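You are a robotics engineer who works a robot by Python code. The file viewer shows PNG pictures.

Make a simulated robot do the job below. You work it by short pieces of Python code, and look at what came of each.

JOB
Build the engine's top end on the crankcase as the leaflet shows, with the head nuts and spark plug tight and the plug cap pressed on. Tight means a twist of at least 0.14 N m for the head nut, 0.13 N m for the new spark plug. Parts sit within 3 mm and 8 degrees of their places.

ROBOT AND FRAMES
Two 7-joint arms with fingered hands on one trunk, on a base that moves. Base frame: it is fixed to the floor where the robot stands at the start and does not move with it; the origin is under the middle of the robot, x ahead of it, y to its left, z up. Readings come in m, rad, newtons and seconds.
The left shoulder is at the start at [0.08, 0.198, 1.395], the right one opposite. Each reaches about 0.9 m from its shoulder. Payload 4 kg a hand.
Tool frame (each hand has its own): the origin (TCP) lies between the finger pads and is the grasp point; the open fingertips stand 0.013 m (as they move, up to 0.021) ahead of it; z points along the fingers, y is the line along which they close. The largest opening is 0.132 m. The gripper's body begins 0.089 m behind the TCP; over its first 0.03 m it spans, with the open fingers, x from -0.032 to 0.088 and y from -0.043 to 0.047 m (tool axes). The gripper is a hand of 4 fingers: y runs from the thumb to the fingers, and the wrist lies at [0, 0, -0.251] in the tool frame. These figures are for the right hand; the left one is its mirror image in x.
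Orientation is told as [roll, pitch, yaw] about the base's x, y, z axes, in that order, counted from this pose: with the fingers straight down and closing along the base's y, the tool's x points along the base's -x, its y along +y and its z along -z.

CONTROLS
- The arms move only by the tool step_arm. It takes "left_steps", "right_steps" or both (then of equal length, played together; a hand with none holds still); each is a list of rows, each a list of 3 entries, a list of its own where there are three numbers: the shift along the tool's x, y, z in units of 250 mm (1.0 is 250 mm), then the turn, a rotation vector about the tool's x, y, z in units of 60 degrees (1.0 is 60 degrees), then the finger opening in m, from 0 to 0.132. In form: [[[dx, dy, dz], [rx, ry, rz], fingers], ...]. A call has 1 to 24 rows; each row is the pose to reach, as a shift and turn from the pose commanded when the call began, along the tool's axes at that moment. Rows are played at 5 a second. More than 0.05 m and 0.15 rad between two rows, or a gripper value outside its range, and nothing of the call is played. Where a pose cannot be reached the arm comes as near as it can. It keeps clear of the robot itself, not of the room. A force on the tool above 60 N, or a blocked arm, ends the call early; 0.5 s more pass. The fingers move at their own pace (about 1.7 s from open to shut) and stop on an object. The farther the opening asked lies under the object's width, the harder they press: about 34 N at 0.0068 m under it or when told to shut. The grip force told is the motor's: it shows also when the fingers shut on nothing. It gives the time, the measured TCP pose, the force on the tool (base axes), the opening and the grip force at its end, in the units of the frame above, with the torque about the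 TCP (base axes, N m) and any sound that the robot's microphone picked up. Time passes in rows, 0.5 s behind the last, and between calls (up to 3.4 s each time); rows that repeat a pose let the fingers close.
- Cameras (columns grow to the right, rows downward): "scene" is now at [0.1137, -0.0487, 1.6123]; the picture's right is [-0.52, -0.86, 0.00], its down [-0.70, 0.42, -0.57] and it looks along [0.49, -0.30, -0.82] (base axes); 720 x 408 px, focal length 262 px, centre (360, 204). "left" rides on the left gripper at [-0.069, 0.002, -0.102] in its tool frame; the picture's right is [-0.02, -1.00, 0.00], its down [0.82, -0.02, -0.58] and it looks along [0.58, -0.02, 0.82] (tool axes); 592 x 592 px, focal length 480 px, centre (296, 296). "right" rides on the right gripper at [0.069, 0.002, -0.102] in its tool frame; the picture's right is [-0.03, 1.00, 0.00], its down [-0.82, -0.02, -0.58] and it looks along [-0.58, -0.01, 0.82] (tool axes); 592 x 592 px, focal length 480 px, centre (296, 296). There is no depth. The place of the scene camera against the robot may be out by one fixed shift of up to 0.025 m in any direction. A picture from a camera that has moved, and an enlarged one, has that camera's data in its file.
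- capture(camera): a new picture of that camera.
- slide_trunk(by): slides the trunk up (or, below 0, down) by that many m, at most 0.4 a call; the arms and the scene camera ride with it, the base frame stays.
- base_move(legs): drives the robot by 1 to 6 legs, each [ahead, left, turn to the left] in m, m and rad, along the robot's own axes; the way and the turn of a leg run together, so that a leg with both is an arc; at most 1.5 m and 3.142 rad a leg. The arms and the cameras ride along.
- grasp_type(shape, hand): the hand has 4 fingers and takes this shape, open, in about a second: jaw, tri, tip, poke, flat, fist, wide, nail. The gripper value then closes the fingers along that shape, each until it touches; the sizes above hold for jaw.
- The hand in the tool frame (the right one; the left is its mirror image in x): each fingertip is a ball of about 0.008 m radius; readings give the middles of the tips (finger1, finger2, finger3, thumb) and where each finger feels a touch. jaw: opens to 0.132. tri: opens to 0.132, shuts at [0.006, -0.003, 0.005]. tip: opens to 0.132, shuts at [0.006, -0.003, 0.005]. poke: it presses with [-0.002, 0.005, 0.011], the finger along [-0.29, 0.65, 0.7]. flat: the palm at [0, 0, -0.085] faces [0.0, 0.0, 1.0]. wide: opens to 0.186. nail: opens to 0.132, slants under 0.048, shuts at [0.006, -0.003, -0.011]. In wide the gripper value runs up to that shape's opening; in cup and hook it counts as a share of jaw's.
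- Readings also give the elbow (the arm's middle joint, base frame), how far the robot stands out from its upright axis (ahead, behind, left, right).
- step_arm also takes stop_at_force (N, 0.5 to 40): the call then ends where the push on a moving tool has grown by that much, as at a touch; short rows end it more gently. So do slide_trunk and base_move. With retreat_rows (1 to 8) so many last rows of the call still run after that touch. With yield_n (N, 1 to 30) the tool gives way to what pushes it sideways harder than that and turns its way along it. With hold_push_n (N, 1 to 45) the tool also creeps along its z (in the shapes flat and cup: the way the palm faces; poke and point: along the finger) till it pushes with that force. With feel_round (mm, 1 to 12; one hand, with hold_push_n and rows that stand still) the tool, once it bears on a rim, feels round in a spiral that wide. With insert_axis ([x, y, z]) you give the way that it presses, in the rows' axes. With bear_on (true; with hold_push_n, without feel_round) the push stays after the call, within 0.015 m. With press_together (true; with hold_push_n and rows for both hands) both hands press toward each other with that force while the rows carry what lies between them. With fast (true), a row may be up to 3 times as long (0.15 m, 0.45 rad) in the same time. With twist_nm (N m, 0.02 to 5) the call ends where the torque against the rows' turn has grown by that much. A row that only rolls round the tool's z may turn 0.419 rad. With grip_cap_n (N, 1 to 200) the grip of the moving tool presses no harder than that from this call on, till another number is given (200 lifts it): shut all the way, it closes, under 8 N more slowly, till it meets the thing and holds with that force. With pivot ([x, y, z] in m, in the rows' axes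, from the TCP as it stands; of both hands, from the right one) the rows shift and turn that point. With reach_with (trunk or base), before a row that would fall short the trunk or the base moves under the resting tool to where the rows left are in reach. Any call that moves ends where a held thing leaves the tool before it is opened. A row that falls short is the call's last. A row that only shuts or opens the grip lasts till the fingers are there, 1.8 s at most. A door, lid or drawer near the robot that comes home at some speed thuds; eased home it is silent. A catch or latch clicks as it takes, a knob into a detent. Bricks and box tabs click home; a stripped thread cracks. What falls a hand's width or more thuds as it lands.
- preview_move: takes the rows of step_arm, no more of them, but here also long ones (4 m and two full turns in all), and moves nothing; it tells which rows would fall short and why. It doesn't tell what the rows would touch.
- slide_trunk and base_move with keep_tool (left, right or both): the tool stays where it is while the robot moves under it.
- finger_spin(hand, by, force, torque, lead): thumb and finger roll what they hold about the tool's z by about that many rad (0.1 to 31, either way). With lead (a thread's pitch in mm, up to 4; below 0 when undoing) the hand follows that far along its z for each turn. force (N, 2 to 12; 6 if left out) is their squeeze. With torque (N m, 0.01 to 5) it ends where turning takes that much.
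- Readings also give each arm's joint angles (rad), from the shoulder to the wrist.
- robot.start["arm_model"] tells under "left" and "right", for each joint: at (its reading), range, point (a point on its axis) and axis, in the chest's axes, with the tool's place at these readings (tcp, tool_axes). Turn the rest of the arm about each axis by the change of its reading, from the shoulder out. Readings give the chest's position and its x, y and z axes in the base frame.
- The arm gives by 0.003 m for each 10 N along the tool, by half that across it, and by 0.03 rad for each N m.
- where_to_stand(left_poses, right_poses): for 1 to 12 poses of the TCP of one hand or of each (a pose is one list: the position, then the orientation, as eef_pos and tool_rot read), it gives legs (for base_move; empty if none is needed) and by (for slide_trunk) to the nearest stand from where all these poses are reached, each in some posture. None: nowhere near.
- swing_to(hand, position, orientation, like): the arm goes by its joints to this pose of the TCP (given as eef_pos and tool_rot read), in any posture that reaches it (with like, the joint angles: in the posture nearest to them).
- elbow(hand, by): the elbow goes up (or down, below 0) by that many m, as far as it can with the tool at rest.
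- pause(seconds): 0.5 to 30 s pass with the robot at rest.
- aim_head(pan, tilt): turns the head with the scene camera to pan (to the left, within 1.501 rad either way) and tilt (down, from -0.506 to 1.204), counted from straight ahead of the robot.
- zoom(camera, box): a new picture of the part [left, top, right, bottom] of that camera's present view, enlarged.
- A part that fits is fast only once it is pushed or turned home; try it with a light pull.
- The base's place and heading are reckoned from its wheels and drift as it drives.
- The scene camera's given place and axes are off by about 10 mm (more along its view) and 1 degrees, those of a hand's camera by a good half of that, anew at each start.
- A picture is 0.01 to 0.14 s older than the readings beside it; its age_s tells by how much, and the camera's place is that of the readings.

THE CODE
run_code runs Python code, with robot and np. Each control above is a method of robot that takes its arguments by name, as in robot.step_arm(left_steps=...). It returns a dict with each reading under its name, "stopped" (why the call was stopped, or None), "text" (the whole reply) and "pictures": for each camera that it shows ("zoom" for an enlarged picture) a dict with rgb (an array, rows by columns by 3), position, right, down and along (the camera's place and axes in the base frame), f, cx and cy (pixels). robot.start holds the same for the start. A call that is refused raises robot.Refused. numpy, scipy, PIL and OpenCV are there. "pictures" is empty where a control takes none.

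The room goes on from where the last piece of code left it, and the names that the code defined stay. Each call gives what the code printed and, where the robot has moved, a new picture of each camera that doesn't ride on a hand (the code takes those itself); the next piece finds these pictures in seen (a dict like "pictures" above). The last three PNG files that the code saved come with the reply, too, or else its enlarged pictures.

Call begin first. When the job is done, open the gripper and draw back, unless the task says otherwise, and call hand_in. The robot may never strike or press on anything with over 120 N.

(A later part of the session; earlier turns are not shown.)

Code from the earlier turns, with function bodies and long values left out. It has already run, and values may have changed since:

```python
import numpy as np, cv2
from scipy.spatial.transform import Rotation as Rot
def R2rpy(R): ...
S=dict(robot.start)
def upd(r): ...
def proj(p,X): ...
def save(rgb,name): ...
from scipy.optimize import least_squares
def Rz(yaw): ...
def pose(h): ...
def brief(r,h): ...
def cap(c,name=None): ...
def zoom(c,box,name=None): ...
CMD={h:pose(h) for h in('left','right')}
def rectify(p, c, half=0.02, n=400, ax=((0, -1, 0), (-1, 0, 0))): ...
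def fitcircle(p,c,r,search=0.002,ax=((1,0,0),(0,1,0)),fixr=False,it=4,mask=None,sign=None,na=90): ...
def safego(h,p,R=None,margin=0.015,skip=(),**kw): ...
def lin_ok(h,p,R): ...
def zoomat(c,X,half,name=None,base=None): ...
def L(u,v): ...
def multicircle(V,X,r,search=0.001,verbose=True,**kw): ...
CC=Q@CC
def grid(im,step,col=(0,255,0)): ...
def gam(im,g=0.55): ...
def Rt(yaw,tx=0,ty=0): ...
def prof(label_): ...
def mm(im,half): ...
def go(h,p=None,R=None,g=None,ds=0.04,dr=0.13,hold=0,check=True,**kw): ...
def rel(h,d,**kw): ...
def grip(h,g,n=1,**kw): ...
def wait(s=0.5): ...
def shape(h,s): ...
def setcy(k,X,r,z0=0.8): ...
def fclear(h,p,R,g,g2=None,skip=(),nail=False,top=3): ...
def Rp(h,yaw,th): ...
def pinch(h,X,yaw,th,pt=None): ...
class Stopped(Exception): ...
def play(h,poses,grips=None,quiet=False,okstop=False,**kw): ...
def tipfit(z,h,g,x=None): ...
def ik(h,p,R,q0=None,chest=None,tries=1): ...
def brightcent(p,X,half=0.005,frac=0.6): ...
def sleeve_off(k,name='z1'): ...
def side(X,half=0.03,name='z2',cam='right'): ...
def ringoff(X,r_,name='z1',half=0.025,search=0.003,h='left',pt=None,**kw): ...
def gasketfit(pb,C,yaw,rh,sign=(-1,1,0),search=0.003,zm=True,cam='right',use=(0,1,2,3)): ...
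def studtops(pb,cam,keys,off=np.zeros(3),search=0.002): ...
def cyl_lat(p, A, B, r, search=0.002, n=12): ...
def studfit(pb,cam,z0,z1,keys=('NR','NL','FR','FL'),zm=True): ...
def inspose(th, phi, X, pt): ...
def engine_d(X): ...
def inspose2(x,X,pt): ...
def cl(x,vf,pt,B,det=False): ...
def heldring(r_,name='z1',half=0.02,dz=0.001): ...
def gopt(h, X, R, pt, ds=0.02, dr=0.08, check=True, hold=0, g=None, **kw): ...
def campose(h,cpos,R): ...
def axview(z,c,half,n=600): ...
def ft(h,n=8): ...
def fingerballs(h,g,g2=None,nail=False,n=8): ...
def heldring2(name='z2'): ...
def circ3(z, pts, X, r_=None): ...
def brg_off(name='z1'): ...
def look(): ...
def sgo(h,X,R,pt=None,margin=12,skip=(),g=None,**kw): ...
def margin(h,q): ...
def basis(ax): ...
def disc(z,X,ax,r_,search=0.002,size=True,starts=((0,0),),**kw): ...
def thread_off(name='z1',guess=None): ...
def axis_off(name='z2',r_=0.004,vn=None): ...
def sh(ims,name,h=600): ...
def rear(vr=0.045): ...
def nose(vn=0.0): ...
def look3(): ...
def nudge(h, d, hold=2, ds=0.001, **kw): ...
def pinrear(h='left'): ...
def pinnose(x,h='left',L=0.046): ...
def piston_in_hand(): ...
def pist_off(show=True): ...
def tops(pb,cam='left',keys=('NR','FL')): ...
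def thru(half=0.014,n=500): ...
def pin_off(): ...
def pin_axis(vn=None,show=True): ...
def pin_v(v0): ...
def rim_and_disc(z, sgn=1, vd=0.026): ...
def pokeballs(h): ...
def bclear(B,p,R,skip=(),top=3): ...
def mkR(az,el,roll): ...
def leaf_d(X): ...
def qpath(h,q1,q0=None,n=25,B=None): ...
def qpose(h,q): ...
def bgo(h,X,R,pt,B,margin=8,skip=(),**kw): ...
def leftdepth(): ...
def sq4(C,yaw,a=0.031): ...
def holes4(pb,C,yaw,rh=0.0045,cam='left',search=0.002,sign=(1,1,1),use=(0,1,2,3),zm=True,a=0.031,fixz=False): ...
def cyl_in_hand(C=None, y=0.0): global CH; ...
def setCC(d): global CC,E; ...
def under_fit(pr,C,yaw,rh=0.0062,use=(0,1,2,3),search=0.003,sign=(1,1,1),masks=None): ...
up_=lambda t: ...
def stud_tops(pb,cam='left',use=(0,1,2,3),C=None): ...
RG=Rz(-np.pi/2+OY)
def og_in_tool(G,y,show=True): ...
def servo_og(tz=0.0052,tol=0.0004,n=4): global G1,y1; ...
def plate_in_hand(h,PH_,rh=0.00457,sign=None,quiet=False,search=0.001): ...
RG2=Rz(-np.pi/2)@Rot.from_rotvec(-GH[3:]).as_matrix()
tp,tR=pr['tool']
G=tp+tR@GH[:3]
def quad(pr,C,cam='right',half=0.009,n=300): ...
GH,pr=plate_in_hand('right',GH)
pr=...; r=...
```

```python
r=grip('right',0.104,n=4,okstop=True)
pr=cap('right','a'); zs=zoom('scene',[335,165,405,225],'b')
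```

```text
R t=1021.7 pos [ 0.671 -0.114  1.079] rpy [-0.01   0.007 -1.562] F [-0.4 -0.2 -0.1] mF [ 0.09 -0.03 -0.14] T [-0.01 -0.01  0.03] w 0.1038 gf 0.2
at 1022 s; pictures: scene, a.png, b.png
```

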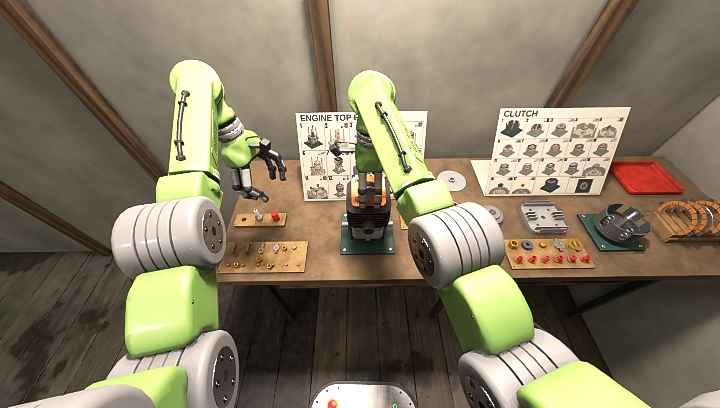

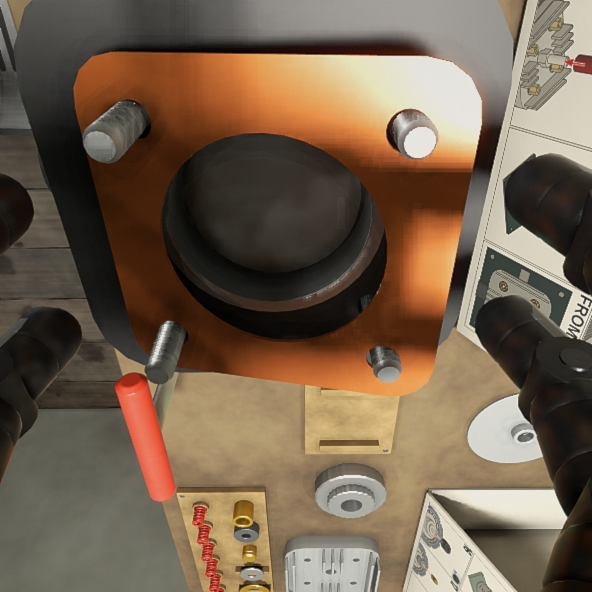

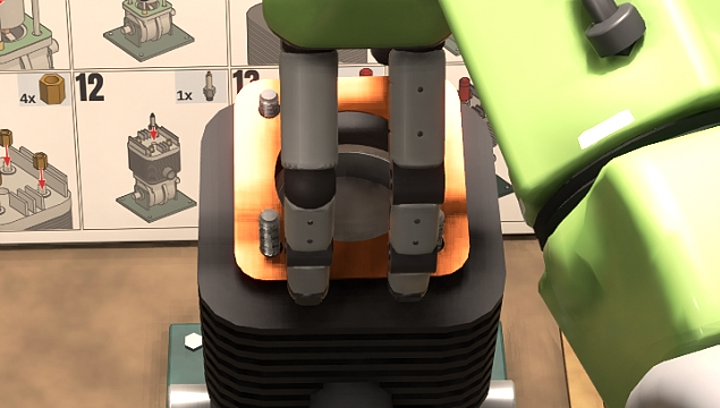

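```python
r=nudge('right',[0,0,0.018],ds=0.004,hold=0,quiet=True)
tr,Rr=pose('right')
r=go('right',np.array([CC[0]-0.0195,CC[1],1.097]),Rz(-np.pi/2),ds=0.005,hold=2)
tr,Rr=pose('right'); print(fclear('right',tr-[0,0,0.03],Rr,0.104))
ims=[]
for i in range(3):
    r=nudge('right',[0,0,-0.005 if i else -0.009],ds=0.001,hold=2,stop_at_force=2)
    ims.append(cap('right')['rgb'])
    if r['stopped']: break
sh(ims,'a',500)
```

```text
R t=1024.5 pos [ 0.6507 -0.1137  1.0965] rpy [ 0.001 -0.002 -1.57 ] F [ 0.   0.4 -0.5] mF [-0.33 -0.1  -0.09] T [0.01 0.02 0.02] w 0.1038 gf 0.1
[(3.1, 'stFR'), (5.0, 'cylinder'), (5.0, 'stFL')]
R t=1026.9 pos [ 0.6516 -0.1132  1.0863] rpy [-0.001 -0.002 -1.57 ] F [0.1 0.2 1.2] mF [ 0.16 -0.08 -0.27] T [-0.01  0.02  0.  ] w 0.1038 gf 0.1
R t=1028.5 pos [ 0.6507 -0.113   1.0831] rpy [-0.001 -0.002 -1.57 ] F [-0.2  0.1 -0.1] mF [ 0.04 -0.11 -0.31] T [ 0.   -0.01  0.01] w 0.1038 gf 0.1
R t=1030.1 pos [ 0.6505 -0.1124  1.0772] rpy [-0.001 -0.002 -1.57 ] F [ 0.4  0.4 -0.4] mF [ 0.06 -0.19  0.17] T [ 0.   -0.01  0.03] w 0.1038 gf 0.2
at 1030 s; pictures: scene, a.png
```

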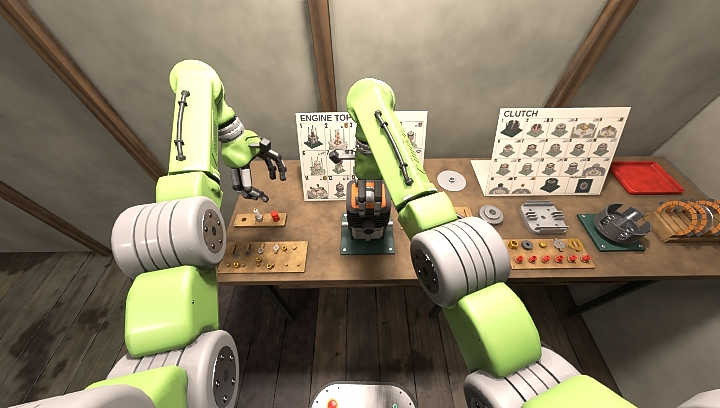

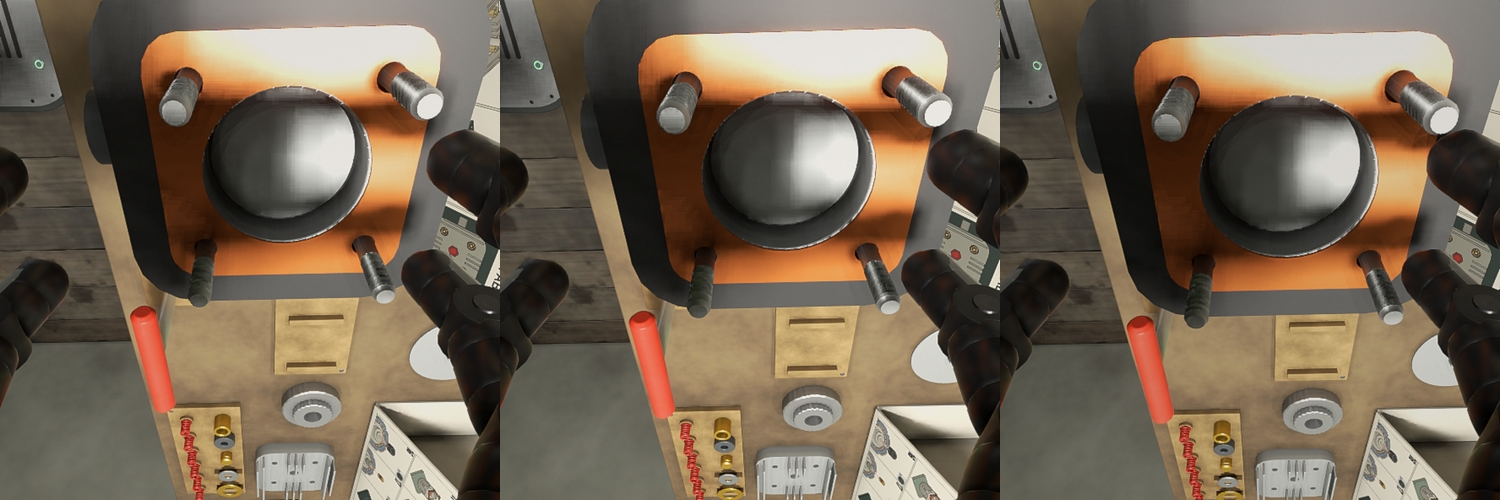

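```python
r=nudge('right',[0,0,0.04],ds=0.008,hold=0,quiet=True)
go('right',np.array([CC[0],CC[1]-0.01,1.125]),Rz(-np.pi/2),ds=0.01,hold=2)
pr=cap('right','a')
c,rr,e=fitcircle(pr,[CC[0],CC[1],1.048],0.0293,0.002,sign=(1,0,-1)); print(c,rr,e,pr['position']+(c-pr['position'])*0.0293/rr)
save(grid(rectify(pr,[CC[0],CC[1],1.048],0.07,700),50),'b.png')
zs=zoom('scene',[335,170,405,225],'c')
```

```text
R t=1032.6 pos [ 0.6719 -0.1232  1.1253] rpy [-0.001 -0.002 -1.57 ] F [-0.2 -0.7 -0.4] mF [ 0.1  -0.36  0.36] T [0.02 0.01 0.03] w 0.1038 gf 0.0
[ 0.6702 -0.1123  1.048 ] 0.029250049045725677 2.7610529350413094e-05 [ 0.6701 -0.1124  1.0477]
at 1033 s; pictures: scene, a.png, b.png, c.png
```

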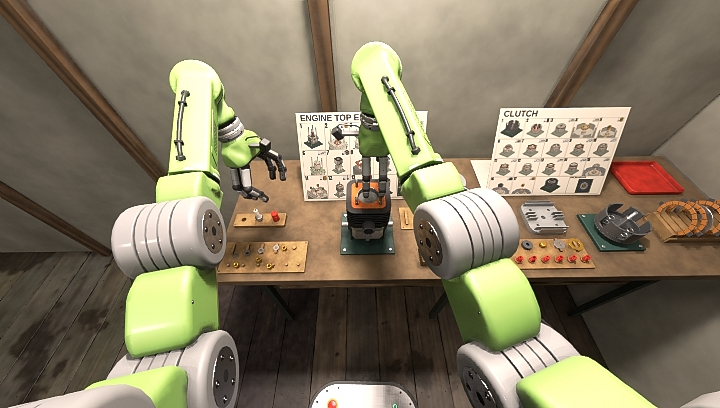

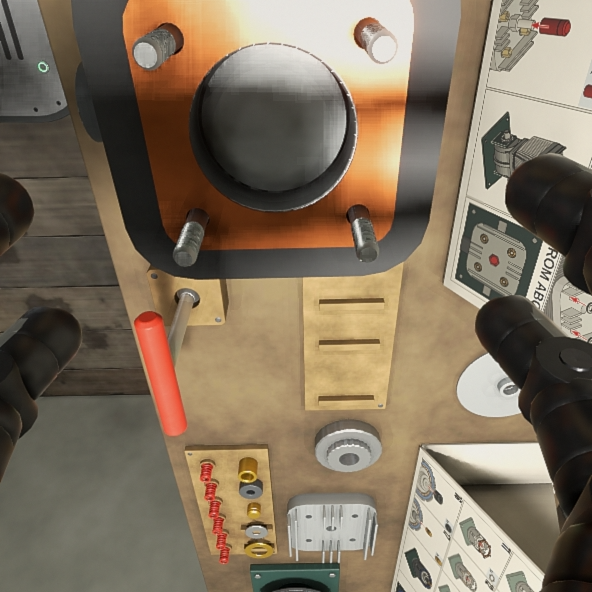

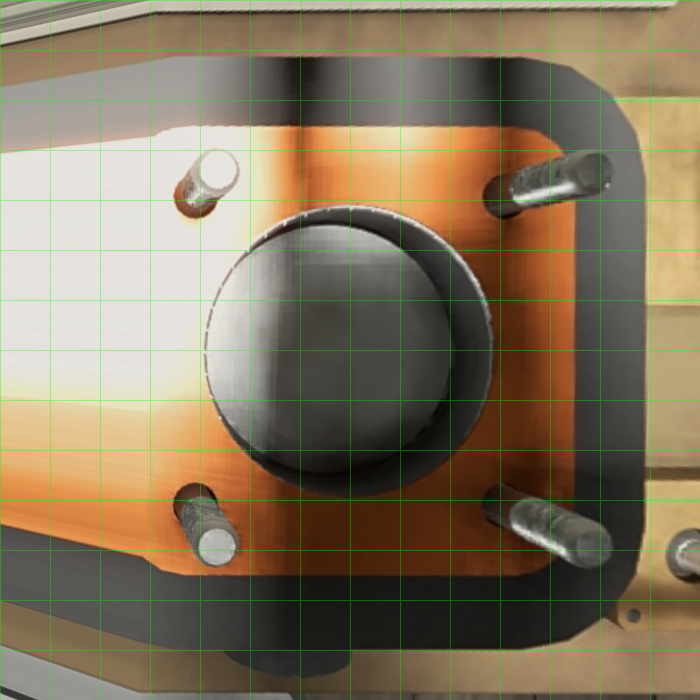

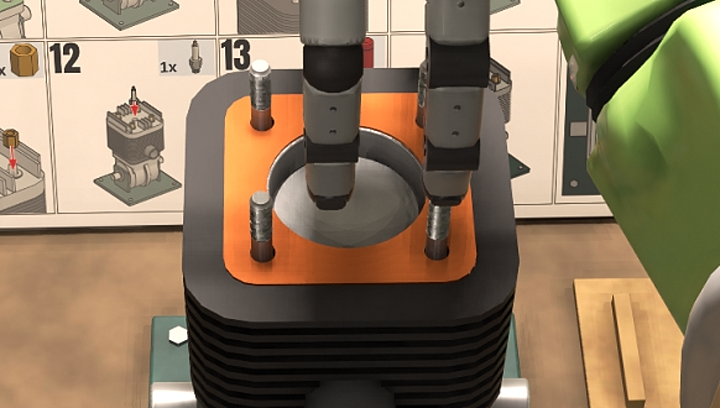

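```python
sgo('right',np.array([0.68,-0.40,1.13]),Rz(-np.pi/2),margin=15)
a=zoom('scene',[394,174,424,202]); b=zoom('scene',[372,150,428,178]); c=zoom('scene',[302,174,352,202])
sh([a['rgb']],'a',500); sh([b['rgb'],c['rgb']],'b',420)
```

```text
R t=1035.7 pos [ 0.6761 -0.3995  1.1305] rpy [ 0.001  0.008 -1.57 ] F [ 0.7 -0.7 -0.9]  T [ 0.03  0.01 -0.03] w 0.1038 gf 0.0
at 1036 s; pictures: scene, a.png, b.png
```

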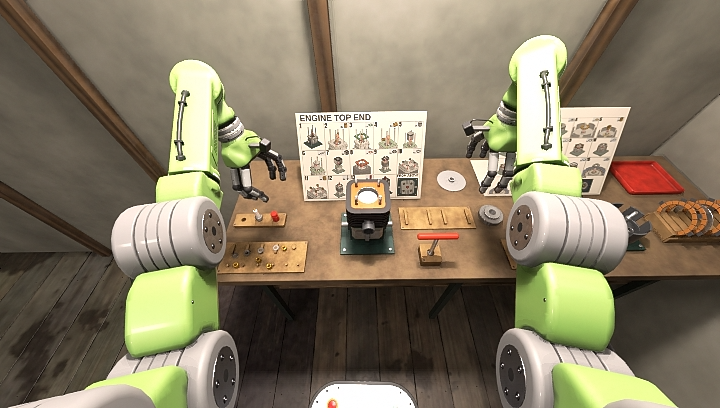

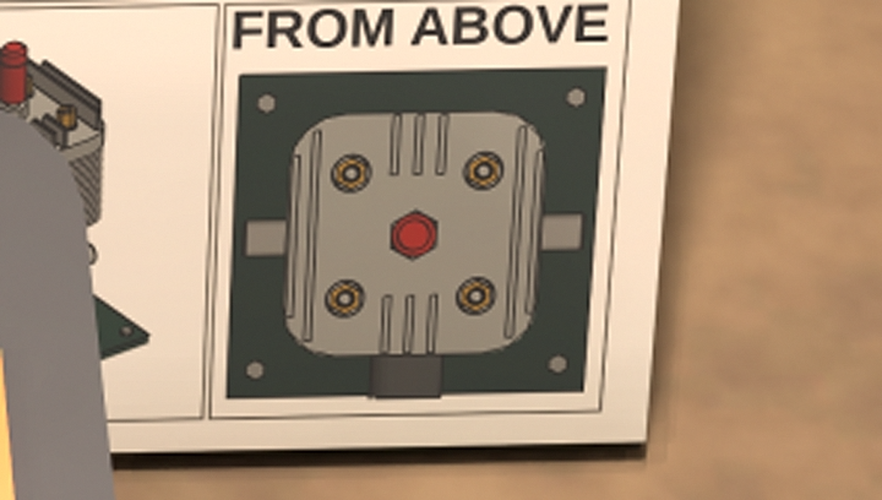

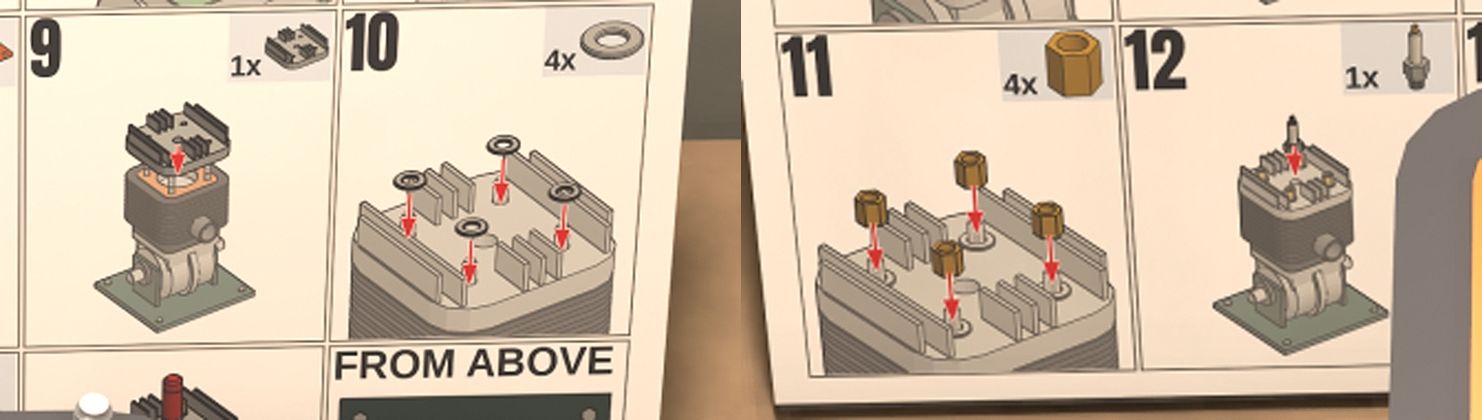

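```python
R=Rp('left',-0.9,0.9); p=np.array([0.52,0.36,1.15]); print(ik('left',p,R))
sgo('left',np.array([0.60,0.25,1.13]),Rp('left',-1.3,0.7),margin=20)
for R in (Rp('left',-0.9,0.9),Rp('left',-0.5,0.9),Rp('left',0,0.8)):
    if lin_ok('left',p,R): sgo('left',p,R,margin=20); break
print(S['left_joint angles'],S['left_elbow'],pose('left')[0])
assert pose('left')[0][1]>0.33
r=upd(robot.base_move(legs=[[0.012,-0.32,0.0]])); print(r['stopped'],r['robot x, y, heading'])
for h in('left','right'): CMD[h]=pose(h); brief(r,h)
pr=cap('right','a')
```

```text
(np.float64(5.1411240230205364e-05), array([ 1.0846,  0.018 ,  1.6381,  0.1523,  2.0875, -2.7009,  1.1055]))
L t=1037.8 pos [0.6004 0.25   1.128 ] rpy [ 0.005 -0.703 -1.298] F [0.4 0.3 0.1]  T [-0.01 -0.08  0.  ] w 0.0589 gf 0.0
L t=1039.3 pos [0.519  0.3621 1.1506] rpy [-0.009 -0.902 -0.903] F [-0.9 -0.2 -0.6]  T [-0.    0.02  0.02] w 0.0589 gf 0.1
[1.086, 0.04, 1.676, 0.063, 2.056, -2.677, 1.058] [0.2948, 0.1878, 1.2766] [0.519  0.3621 1.1506]
None [-0.0205, -0.4154, -0.263]
L t=1041.7 pos [0.522  0.0436 1.1497] rpy [-0.008 -0.897 -0.897] F [ 0.4 -0.7 -0.2]  T [ 0.02  0.01 -0.02] w 0.0589 gf 0.1
R t=1041.7 pos [ 0.6799 -0.7158  1.1289] rpy [ 0.     0.004 -1.568] F [ 0.6 -0.3  0. ]  T [-0.01  0.05  0.  ] w 0.1038 gf 0.1
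at 1042 s; pictures: scene, a.png
```

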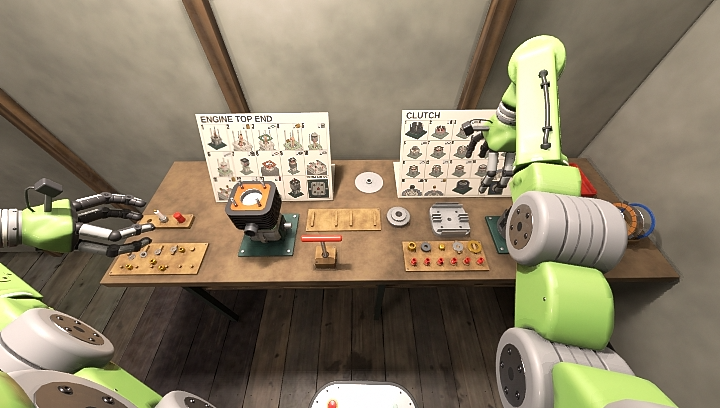

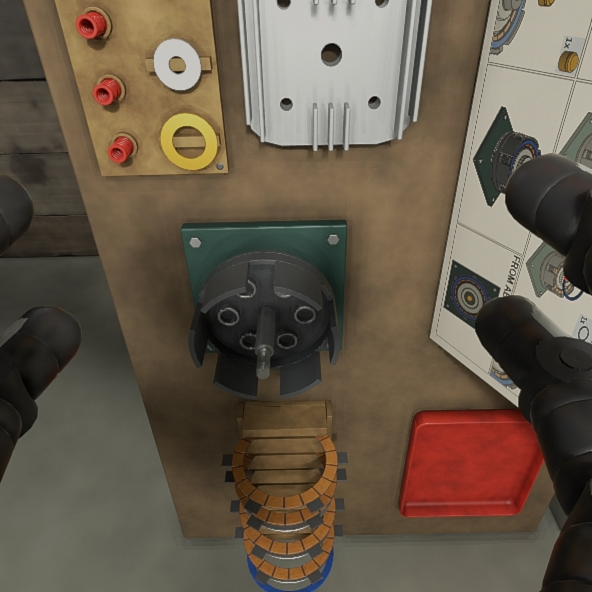

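```python
r=upd(robot.slide_trunk(by=-0.06))
for h in('left','right'): CMD[h]=pose(h)
go('right',np.array([0.708,-0.675,1.0]),Rz(-np.pi/2),g=0.132,hold=2)
pr=cap('right','a')
HD,HY=holes4(pr,[0.711,-0.709,0.866],0.0,rh=0.00457,cam='right',search=0.004)
HD,HY=holes4(pr,HD,HY,rh=0.00457,cam='right',search=0.0015)
save(grid(rectify(pr,HD,0.12,960),40),'b.png')
```

```text
R t=1044.9 pos [ 0.7095 -0.6769  0.9989] rpy [-0.001  0.009 -1.572] F [ 1.  -0.2  0.3] mF [ 0.24  0.2  -0.33] T [-0.01  0.02 -0.01] w 0.1319 gf 0.1
holes: C [ 0.7116 -0.7091  0.8661] yaw -0.50 deg res px 0.05 r [np.float64(4.56), np.float64(4.56), np.float64(4.56), np.float64(4.56)]
holes: C [ 0.7116 -0.7091  0.8661] yaw -0.50 deg res px 0.05 r [np.float64(4.56), np.float64(4.55), np.float64(4.56), np.float64(4.56)]
at 1045 s; pictures: scene, a.png, b.png
```

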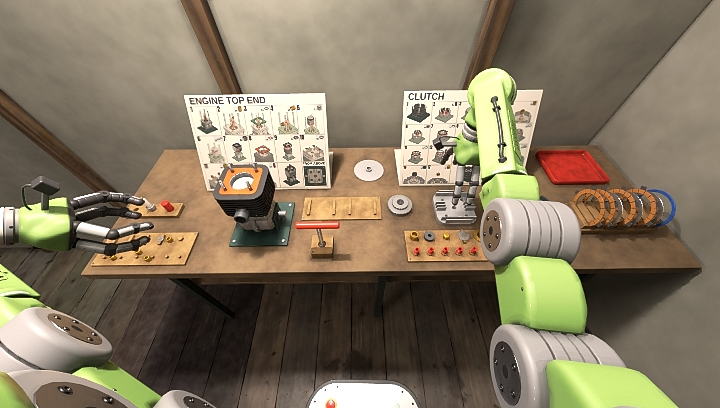

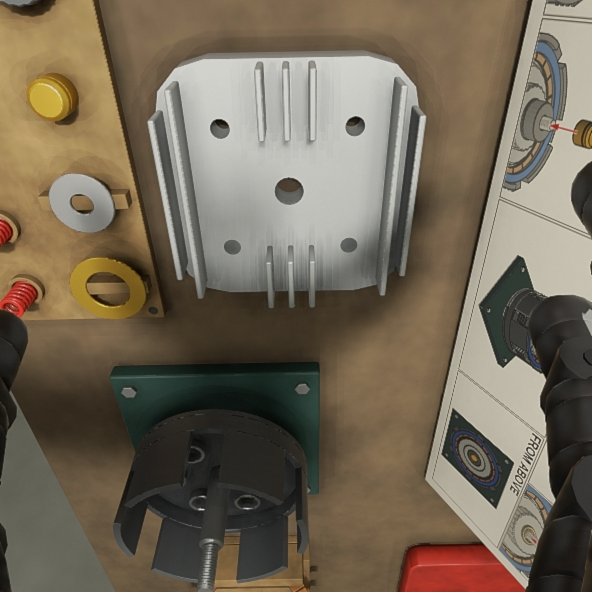

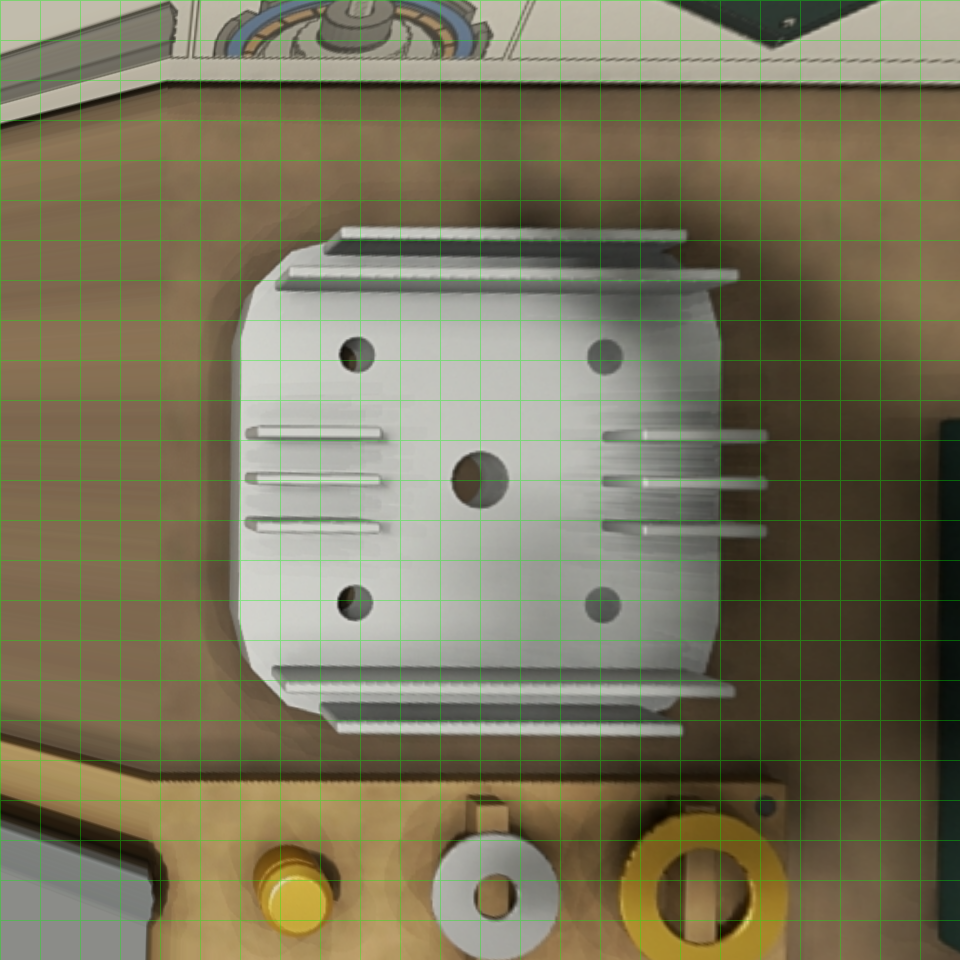

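```python
RHD=Rz(-np.pi/2+HY)
go('right',HD+[0,0,0.05],RHD,g=0.129,ds=0.012,hold=2,stop_at_force=4)
pr=cap('right'); tp,tR=pr['tool']; H1,y1=holes4(pr,HD,HY,rh=0.00457,cam='right',search=0.002); d=H1-tp; print(d*1e3,np.degrees(y1-R2rpy(tR)[2]),S['right_joint angles'])
r=nudge('right',d+[0,0,0.0135],ds=0.003,hold=2,stop_at_force=3)
pr=cap('right','a'); tp,tR=pr['tool']; H1,y1=holes4(pr,H1,y1,rh=0.00457,cam='right',search=0.002); d=H1-tp; print(d*1e3,np.degrees(y1-R2rpy(tR)[2]))
```

```text
R t=1049.3 pos [ 0.7109 -0.7095  0.9167] rpy [-0.002 -0.003 -1.579] F [-0.1  0.2  0.1] mF [ 0.36  0.03 -0.14] T [-0.04  0.    0.03] w 0.128 gf 0.1
holes: C [ 0.7116 -0.7093  0.8664] yaw -0.51 deg res px 0.04 r [np.float64(4.57), np.float64(4.56), np.float64(4.57), np.float64(4.57)]
[  0.3231  -0.4581 -50.3988] 89.97694642771025 [0.14, 0.557, 0.778, 0.349, 0.7, -2.073, 0.538]
R t=1052.5 pos [ 0.7122 -0.7107  0.881 ] rpy [-0.004 -0.003 -1.579] F [ 0.3 -0.1  0.6] mF [-0.13  0.23  0.37] T [-0.01  0.02  0.01] w 0.128 gf 0.1
holes: C [ 0.7115 -0.7094  0.8674] yaw -0.47 deg res px 0.31 r [np.float64(4.61), np.float64(4.6), np.float64(4.56), np.float64(4.59)]
[ -0.7796   0.7427 -13.2765] 89.97832873630384
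at 1053 s; pictures: scene, a.png
```

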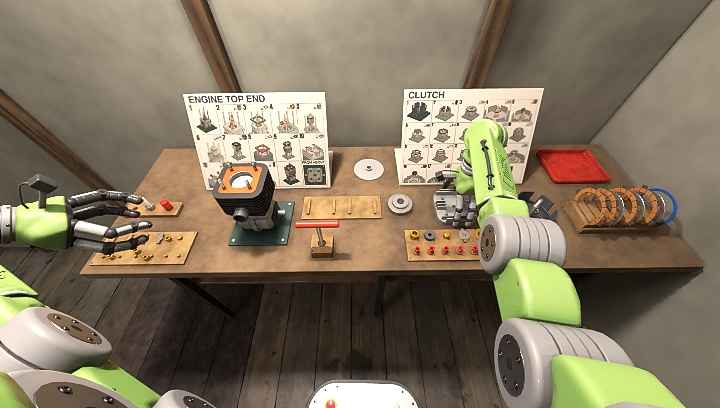

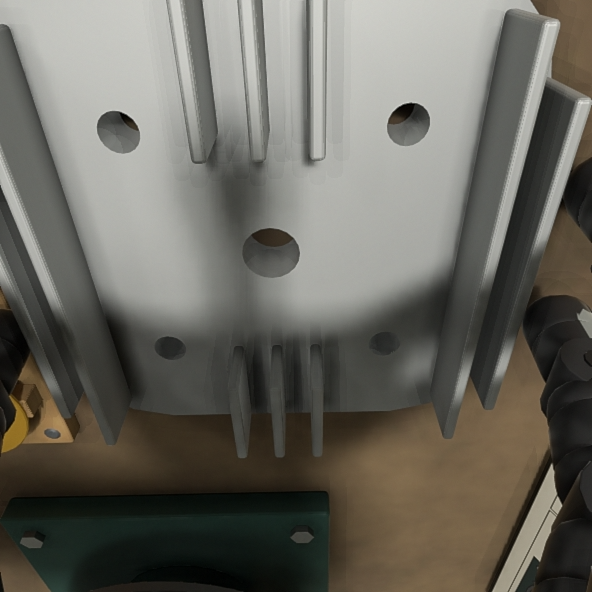

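```python
r=nudge('right',[-0.0005,0.0005,0],hold=1,quiet=True)
r=play('right',[CMD['right']]*4,0.105,grip_cap_n=24); print(r['right_fingertips'])
HH=np.array([0.0,0.0,0.0133,0,0,0.0]); HH,pr=plate_in_hand('right',HH,search=0.002); HH,pr=plate_in_hand('right',HH)
r=nudge('right',[0,0,0.014],ds=0.002,hold=3); print(r['right_fingertips'])
HH,pr=plate_in_hand('right',HH); save(pr['rgb'],'a.png')
```

```text
R t=1054.4 pos [ 0.7105 -0.7087  0.8798] rpy [-0.002 -0.004 -1.577] F [-1.  -0.6  1.8] mF [-0.06 -0.36  0.69] T [ 0.03 -0.05  0.02] w 0.1151 gf 23.7
   | right_touch: [[0.017, 0.0588, 0.0071], [-0.0182, 0.059, 0.0072], [-0.0182, -0.0576, 0.0075], [0.0182, -0.0576, 0.0029]]
[[0.0179, 0.0631, 0.006], [-0.018, 0.0636, 0.0072], [-0.0181, -0.0633, 0.0063], [0.0184, -0.0628, 0.0065]]
plate in tool [ 0.1   0.01 13.77] rot deg [-1.31 -0.1  -0.31] res 0.73 [0.014, 0.013, 0.015, 0.016]
plate in tool [ 0.09  0.02 13.84] rot deg [-1.31 -0.12 -0.24] res 0.56 [0.017, 0.028, 0.011, 0.018]
R t=1056.7 pos [ 0.7114 -0.7092  0.8928] rpy [-0.004 -0.005 -1.578] F [-0.5  0.2 -5.2] mF [-0.57 -0.21 -5.52] T [ 0.01 -0.01  0.03] w 0.1151 gf 24.0
   | right_touch: [[0.0178, 0.0586, 0.0071], [-0.0182, 0.0586, 0.0069], [-0.0181, -0.0577, 0.0067], [0.0174, -0.0581, 0.0025]]
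[[0.0179, 0.0631, 0.006], [-0.018, 0.0636, 0.0072], [-0.0181, -0.0633, 0.0063], [0.0184, -0.0628, 0.0065]]
plate in tool [ 0.02 -0.11 14.17] rot deg [-1.4  -0.28 -0.11] res 0.45 [0.016, 0.015, 0.011, 0.019]
at 1057 s; pictures: scene, a.png
```

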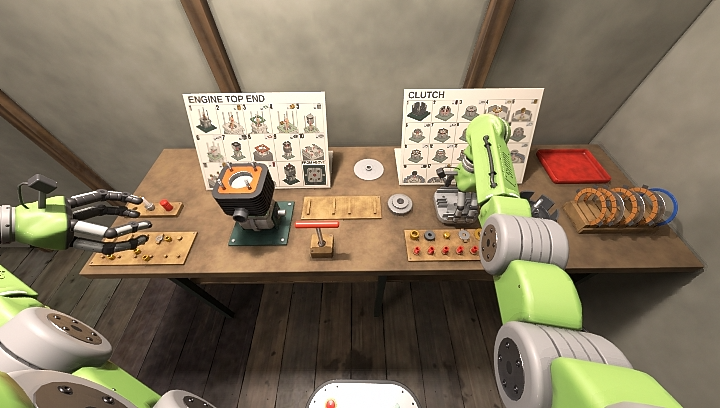

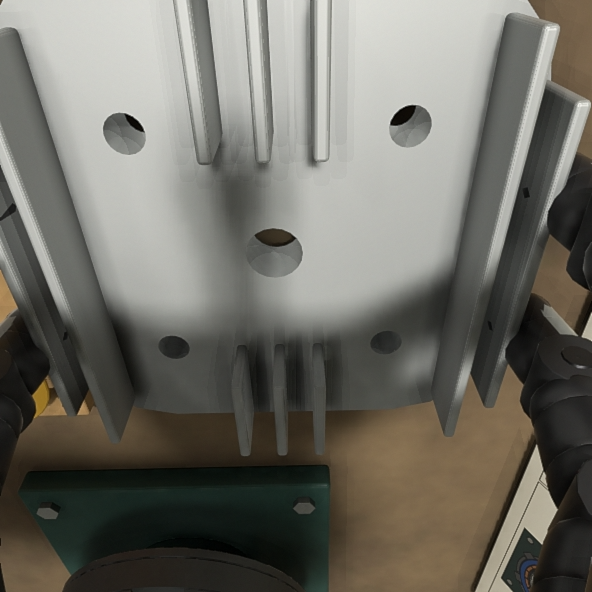

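```python
go('right',np.array([0.70,-0.70,1.05]),RHD,ds=0.015)
r=upd(robot.slide_trunk(by=0.06))
for h in('left','right'): CMD[h]=pose(h)
r=upd(robot.base_move(legs=[[-0.012,0.32,0.0]])); print(r['stopped'],r['robot x, y, heading'])
for h in('left','right'): CMD[h]=pose(h); brief(r,h)
go('right',np.array([0.68,-0.36,1.125]),Rz(0.0),ds=0.015,dr=0.09,hold=2)
print(S['right_joint angles'])
def head_in_hand(HH,quiet=False):
    pb=cap('right'); tp,tR=pb['tool']; ob=[]; pts=[np.array([x,y_,0]) for x in(-0.031,0.031) for y_ in(-0.031,0.031)]+[np.zeros(3)]
    Rc=Rot.from_rotvec(HH[3:]).as_matrix(); ax=(tR@Rc[:,0],tR@Rc[:,1]); rs=[]
    for m in pts:
        rh=0.00457 if m.any() else 0.0072; X=tp+tR@(HH[:3]+Rc@m); z=zoomat('right',X,0.012,None,pb)
        c,rr,e=fitcircle(z,X,rh,0.001,ax=ax,fixr=True,sign=(1,1,1)); c,rr,e=fitcircle(z,c,rh,0.0004,ax=ax,sign=(1,1,1)); ob.append(proj(pb,c)); rs.append(round(float(rr)*1e3,2))
    f=lambda x:np.concatenate([proj(pb,tp+tR@(x[:3]+Rot.from_rotvec(x[3:]).as_matrix()@m))-uv for m,uv in zip(pts,ob)])
    so=least_squares(f,HH,x_scale=[1e-3]*3+[0.02]*3)
    print('head in tool',(so.x[:3]*1e3).round(2),'rot deg',np.degrees(so.x[3:]).round(2),'res %.2f'%np.abs(so.fun).max(),rs); return so.x,pb
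HH[3:]=0; HH,pr=head_in_hand(HH); HH,pr=head_in_hand(HH); save(pr['rgb'],'a.png')
```

```text
R t=1059.3 pos [ 0.6995 -0.7001  1.0507] rpy [ 0.006 -0.003 -1.578] F [-0.4  0.3 -6. ]  T [-0.02  0.01 -0.02] w 0.1151 gf 24.0
   | right_touch: [[0.0186, 0.0586, 0.0073], [-0.0178, 0.0586, 0.0075], [-0.0174, -0.0577, 0.0075], [0.0185, -0.0582, 0.0028]]
None [0.0469, -0.1087, -0.257]
L t=1063.5 pos [0.5197 0.3582 1.1506] rpy [-0.007 -0.896 -0.898] F [ 0.7 -0.8 -0.7]  T [-0.01  0.01  0.03] w 0.0589 gf 0.0
   | right_touch: [[0.0181, 0.0589, 0.0075], [-0.0177, 0.0592, 0.0074], [-0.018, -0.0579, 0.0067], [0.0181, -0.0581, 0.0034]]
R t=1063.5 pos [ 0.6964 -0.3825  1.1112] rpy [ 0.006 -0.005 -1.578] F [ 0.3  0.2 -6.2]  T [ 0.02 -0.01  0.01] w 0.115 gf 24.2
   | right_touch: [[0.0181, 0.0589, 0.0075], [-0.0177, 0.0592, 0.0074], [-0.018, -0.0579, 0.0067], [0.0181, -0.0581, 0.0034]]
R t=1067.6 pos [ 0.681  -0.3617  1.1222] rpy [ 0.002  0.005 -0.001] F [ 0.3  0.2 -5.5] mF [-0.26  0.36 -5.38] T [0.04 0.03 0.01] w 0.115 gf 24.4
   | right_touch: [[0.0179, 0.0586, 0.0067], [-0.0179, 0.059, 0.0066], [-0.0179, -0.0586, 0.0071], [0.0183, -0.0577, 0.0037]]
[0.093, 0.487, 1.175, 0.346, 1.138, -2.684, -0.56]
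head in tool [ 0.05  0.03 14.84] rot deg [-0.05  0.22  0.07] res 0.01 [4.51, 4.51, 4.53, 4.54, 7.18]
head in tool [ 0.05  0.03 14.83] rot deg [-0.04  0.22  0.07] res 0.01 [4.55, 4.55, 4.56, 4.56, 7.23]
at 1068 s; pictures: scene, a.png
```

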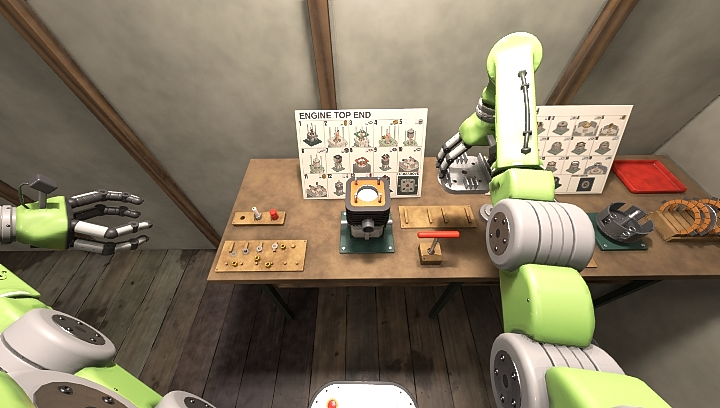

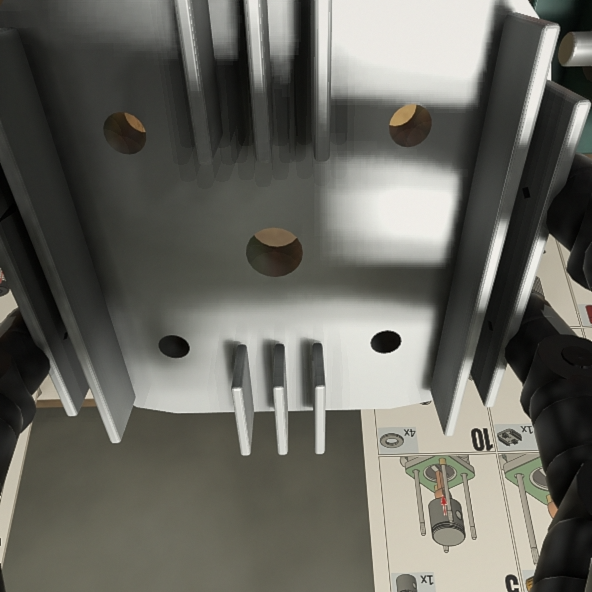

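```python
AXL=np.array([0.58,-0.02,0.815]); AXL/=np.linalg.norm(AXL); tgt=np.array([CC[0],CC[1],1.08]); res=[]
for az in (-60,-75,-90):
  for el in (10,20,30):
    for roll in range(0,360,30):
      R=mkR(az,el,roll)
      for cu in (0.62,0.66):
        for cv in (0.15,0.19):
          for cz in (0.98,1.0):
            d=R.T@(tgt-[cu,cv,cz]); d/=np.linalg.norm(d); ang=np.degrees(np.arccos(min(1,d@AXL)))
            if ang>17: continue
            p,_=campose('left',[cu,cv,cz],R); c=fclear('left',p,R,0.12,top=1)[0]
            if c[0]<20: continue
            e,q=ik('left',p,R,q0=[0.4,0.1,0.9,0.3,2.1,-1.8,1.0])
            res.append((round(float(e),3),cz,az,el,roll,cu,cv,c,round(ang),q.round(2).tolist()))
print(len(res))
for x in sorted(res,key=lambda x:(x[0]>0.002,x[1],x[0]))[:24]: print(x)
```

```text
107
(0.0, 0.98, -60, 10, 30, 0.62, 0.15, (45.9, 'cylinder'), 2, [0.42, -0.35, 1.55, 0.05, 1.95, -1.66, 2.83])
(0.0, 0.98, -60, 10, 30, 0.62, 0.19, (84.6, 'cylinder'), 5, [0.51, -0.25, 1.46, 0.05, 1.97, -1.78, 2.88])
(0.0, 0.98, -60, 10, 30, 0.66, 0.15, (42.9, 'cylinder'), 10, [0.39, -0.13, 1.36, 0.05, 1.94, -1.62, 2.83])
(0.0, 0.98, -60, 10, 30, 0.66, 0.19, (71.4, 'plugtip'), 11, [0.47, -0.05, 1.27, 0.05, 1.96, -1.73, 2.87])
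(0.0, 0.98, -60, 10, 60, 0.62, 0.15, (46.6, 'shaft'), 15, [0.42, -0.44, 1.57, 0.05, 1.96, -1.66, 2.23])
(0.0, 0.98, -60, 10, 60, 0.62, 0.19, (63.4, 'peg5'), 13, [0.52, -0.34, 1.49, 0.05, 1.97, -1.78, 2.29])
(0.0, 0.98, -60, 10, 60, 0.66, 0.15, (32.7, 'shaft'), 12, [0.39, -0.23, 1.39, 0.05, 1.95, -1.61, 2.25])
(0.0, 0.98, -60, 10, 60, 0.66, 0.19, (59.3, 'n4'), 9, [0.47, -0.14, 1.31, 0.05, 1.96, -1.72, 2.29])
(0.0, 0.98, -60, 20, 30, 0.62, 0.15, (43.9, 'cylinder'), 9, [0.38, -0.37, 1.62, 0.05, 1.73, -1.57, 2.88])
(0.0, 0.98, -60, 20, 30, 0.62, 0.19, (82.3, 'shaft'), 8, [0.47, -0.28, 1.54, 0.05, 1.76, -1.68, 2.91])
(0.0, 0.98, -60, 20, 30, 0.66, 0.15, (41.1, 'cylinder'), 14, [0.35, -0.15, 1.42, 0.05, 1.72, -1.54, 2.9])
(0.0, 0.98, -60, 20, 30, 0.66, 0.19, (71.7, 'plugtip'), 13, [0.43, -0.07, 1.35, 0.05, 1.75, -1.64, 2.92])
(0.0, 0.98, -60, 30, 30, 0.62, 0.19, (73.7, 'shaft'), 17, [0.42, -0.3, 1.6, 0.05, 1.56, -1.61, 2.97])
(0.0, 0.98, -75, 10, 30, 0.62, 0.15, (75.2, 'shaft'), 12, [0.44, -0.15, 1.37, 0.05, 2.04, -2.04, 2.98])
(0.0, 0.98, -75, 10, 30, 0.66, 0.15, (57.5, 'cylinder'), 4, [0.41, 0.07, 1.15, 0.05, 2.03, -1.99, 2.97])
(0.0, 0.98, -75, 20, 30, 0.62, 0.15, (61.0, 'cylinder'), 15, [0.4, -0.2, 1.46, 0.05, 1.83, -1.93, 2.97])
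(0.0, 0.98, -75, 20, 30, 0.66, 0.15, (54.2, 'shaft'), 10, [0.37, 0.02, 1.25, 0.05, 1.82, -1.89, 2.97])
(0.0, 1.0, -60, 10, 30, 0.62, 0.15, (45.9, 'cylinder'), 5, [0.42, -0.38, 1.63, 0.05, 1.94, -1.67, 2.87])
(0.0, 1.0, -60, 10, 30, 0.62, 0.19, (84.6, 'cylinder'), 7, [0.51, -0.29, 1.54, 0.05, 1.97, -1.79, 2.92])
(0.0, 1.0, -60, 10, 30, 0.66, 0.15, (42.9, 'cylinder'), 11, [0.39, -0.17, 1.43, 0.05, 1.93, -1.63, 2.88])
(0.0, 1.0, -60, 10, 30, 0.66, 0.19, (82.9, 'cylinder'), 12, [0.47, -0.08, 1.35, 0.05, 1.96, -1.74, 2.92])
(0.0, 1.0, -60, 10, 60, 0.62, 0.15, (51.4, 'shaft'), 13, [0.42, -0.49, 1.64, 0.09, 1.95, -1.66, 2.29])
(0.0, 1.0, -60, 10, 60, 0.62, 0.19, (82.3, 'n4'), 11, [0.52, -0.39, 1.57, 0.05, 1.97, -1.79, 2.33])
(0.0, 1.0, -60, 10, 60, 0.66, 0.15, (44.2, 'shaft'), 8, [0.39, -0.27, 1.47, 0.05, 1.94, -1.62, 2.29])
at 1068 s; pictures: none, as the robot has not moved
```

```python
ROL=mkR(-65,12,55); POL,_=campose('left',[0.66,0.19,0.99],ROL); print(POL,fclear('left',POL,ROL,0.12),ik('left',POL,ROL,q0=[0.47,-0.14,1.31,0.05,1.96,-1.72,2.29]))
sgo('left',POL+[-0.02,0.05,0.08],ROL,margin=20,g=0.12)
sgo('left',POL,ROL,margin=20,g=0.12,hold=2)
print(S['left_joint angles'])
pl=cap('left','a')
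x=studfit(pl,'left',1.05,1.056)
```

```text
[0.6566 0.0662 1.0071] [(72.1, 'n4'), (75.3, 'peg6'), (78.7, 'plugtip')] (np.float64(9.590784354690672e-06), array([ 0.4803, -0.097 ,  1.3097,  0.0549,  1.9481, -1.8381,  2.4613]))
L t=1072.2 pos [0.6363 0.1166 1.0883] rpy [-1.321  0.592  0.584] F [-0.7  0.  -0.3]  T [-0.04 -0.02  0.04] w 0.1209 gf 0.1
   | right_touch: [[0.0185, 0.0591, 0.0071], [-0.0175, 0.0591, 0.0067], [-0.0177, -0.0584, 0.0073], [0.0181, -0.0579, 0.0028]]
L t=1074.1 pos [0.6568 0.0644 1.0057] rpy [-1.31   0.595  0.58 ] F [-0.3 -0.6 -0.1] mF [ 0.15  0.45 -0.32] T [0.02 0.01 0.  ] w 0.1209 gf 0.1
   | right_touch: [[0.0171, 0.0595, 0.0064], [-0.0176, 0.0595, 0.0069], [-0.018, -0.0578, 0.0073], [0.0188, -0.0579, 0.0034]]
[0.482, -0.159, 1.436, 0.052, 1.951, -1.861, 2.531]
studs [  0.78   -19.5091  15.3516] res [-0.3153  0.2566  0.3171 -0.2588]
at 1074 s; pictures: scene, a.png
```

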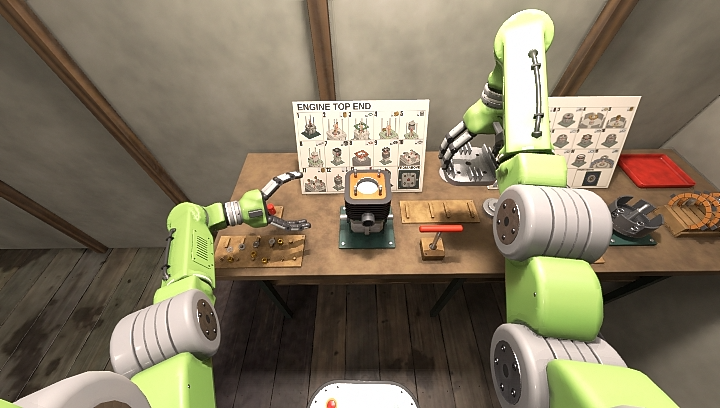

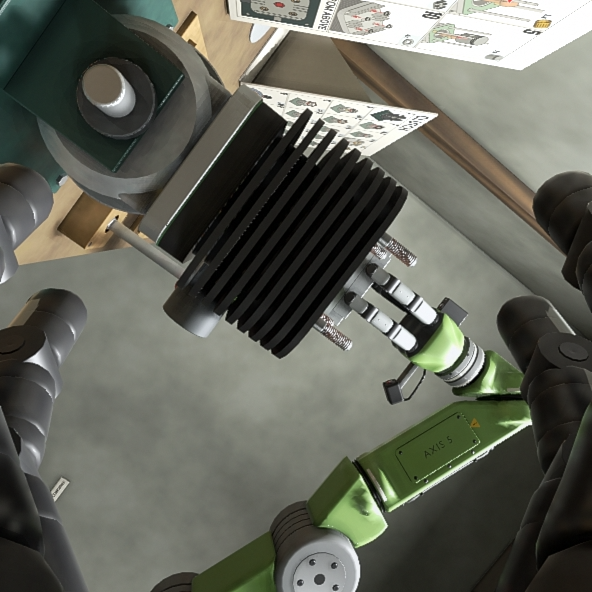

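```python
print(S['trunk travel left (down, up)'],pose('right')[0],S['right_joint angles'])
RH2=Rz(0.0)@Rot.from_rotvec(-HH[3:]).as_matrix()
gopt('right',np.array([0.675,-0.25,1.11]),RH2,HH[:3],ds=0.015)
gopt('right',np.array([CC[0],CC[1],1.107]),RH2,HH[:3],ds=0.012,hold=3,stop_at_force=5)
print(S['right_joint angles'])
pl=cap('left'); z=zoomat('left',[CC[0],CC[1],1.08],0.07,None,pl)
save(gam(rectify(z,[CC[0],CC[1],1.08],0.065,900,((-1,0,0),(0,0,-1))),0.5)[150:750],'a.png')
tr,Rr=pose('right'); B=tr+Rr@(HH[:3]+[0,0,0.016]); print(B)
save(grid(gam(rectify(z,B,0.07,700,((-1,0,0),(0,-1,0))),0.45),50),'b.png')
```

```text
[-0.758, 0.082] [ 0.6804 -0.363   1.1228] [0.094, 0.55, 1.246, 0.223, 1.164, -2.714, -0.532]
R t=1076.3 pos [ 0.6733 -0.2472  1.1268] rpy [ 0.    -0.006 -0.002] F [-0.1  0.6 -5.5]  T [0.01 0.03 0.01] w 0.115 gf 24.1
   | right_touch: [[0.0178, 0.0589, 0.0078], [-0.0182, 0.0591, 0.0072], [-0.0176, -0.0577, 0.0071], [0.0188, -0.0585, 0.0027]]
R t=1082.8 pos [ 0.6704 -0.113   1.1205] rpy [-0.001 -0.003  0.007] F [-0.2  0.7 -5.7] mF [-0.04  0.18 -5.46] T [ 0.   -0.02  0.  ] w 0.115 gf 24.0
   | right_touch: [[0.0184, 0.0589, 0.0069], [-0.0183, 0.0586, 0.0067], [-0.0181, -0.0579, 0.0071], [0.0176, -0.0567, 0.0031]]
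[-0.37, 0.644, 1.208, 0.096, 1.002, -2.525, -0.237]
[ 0.6704 -0.113   1.0897]
at 1083 s; pictures: scene, a.png, b.png
```

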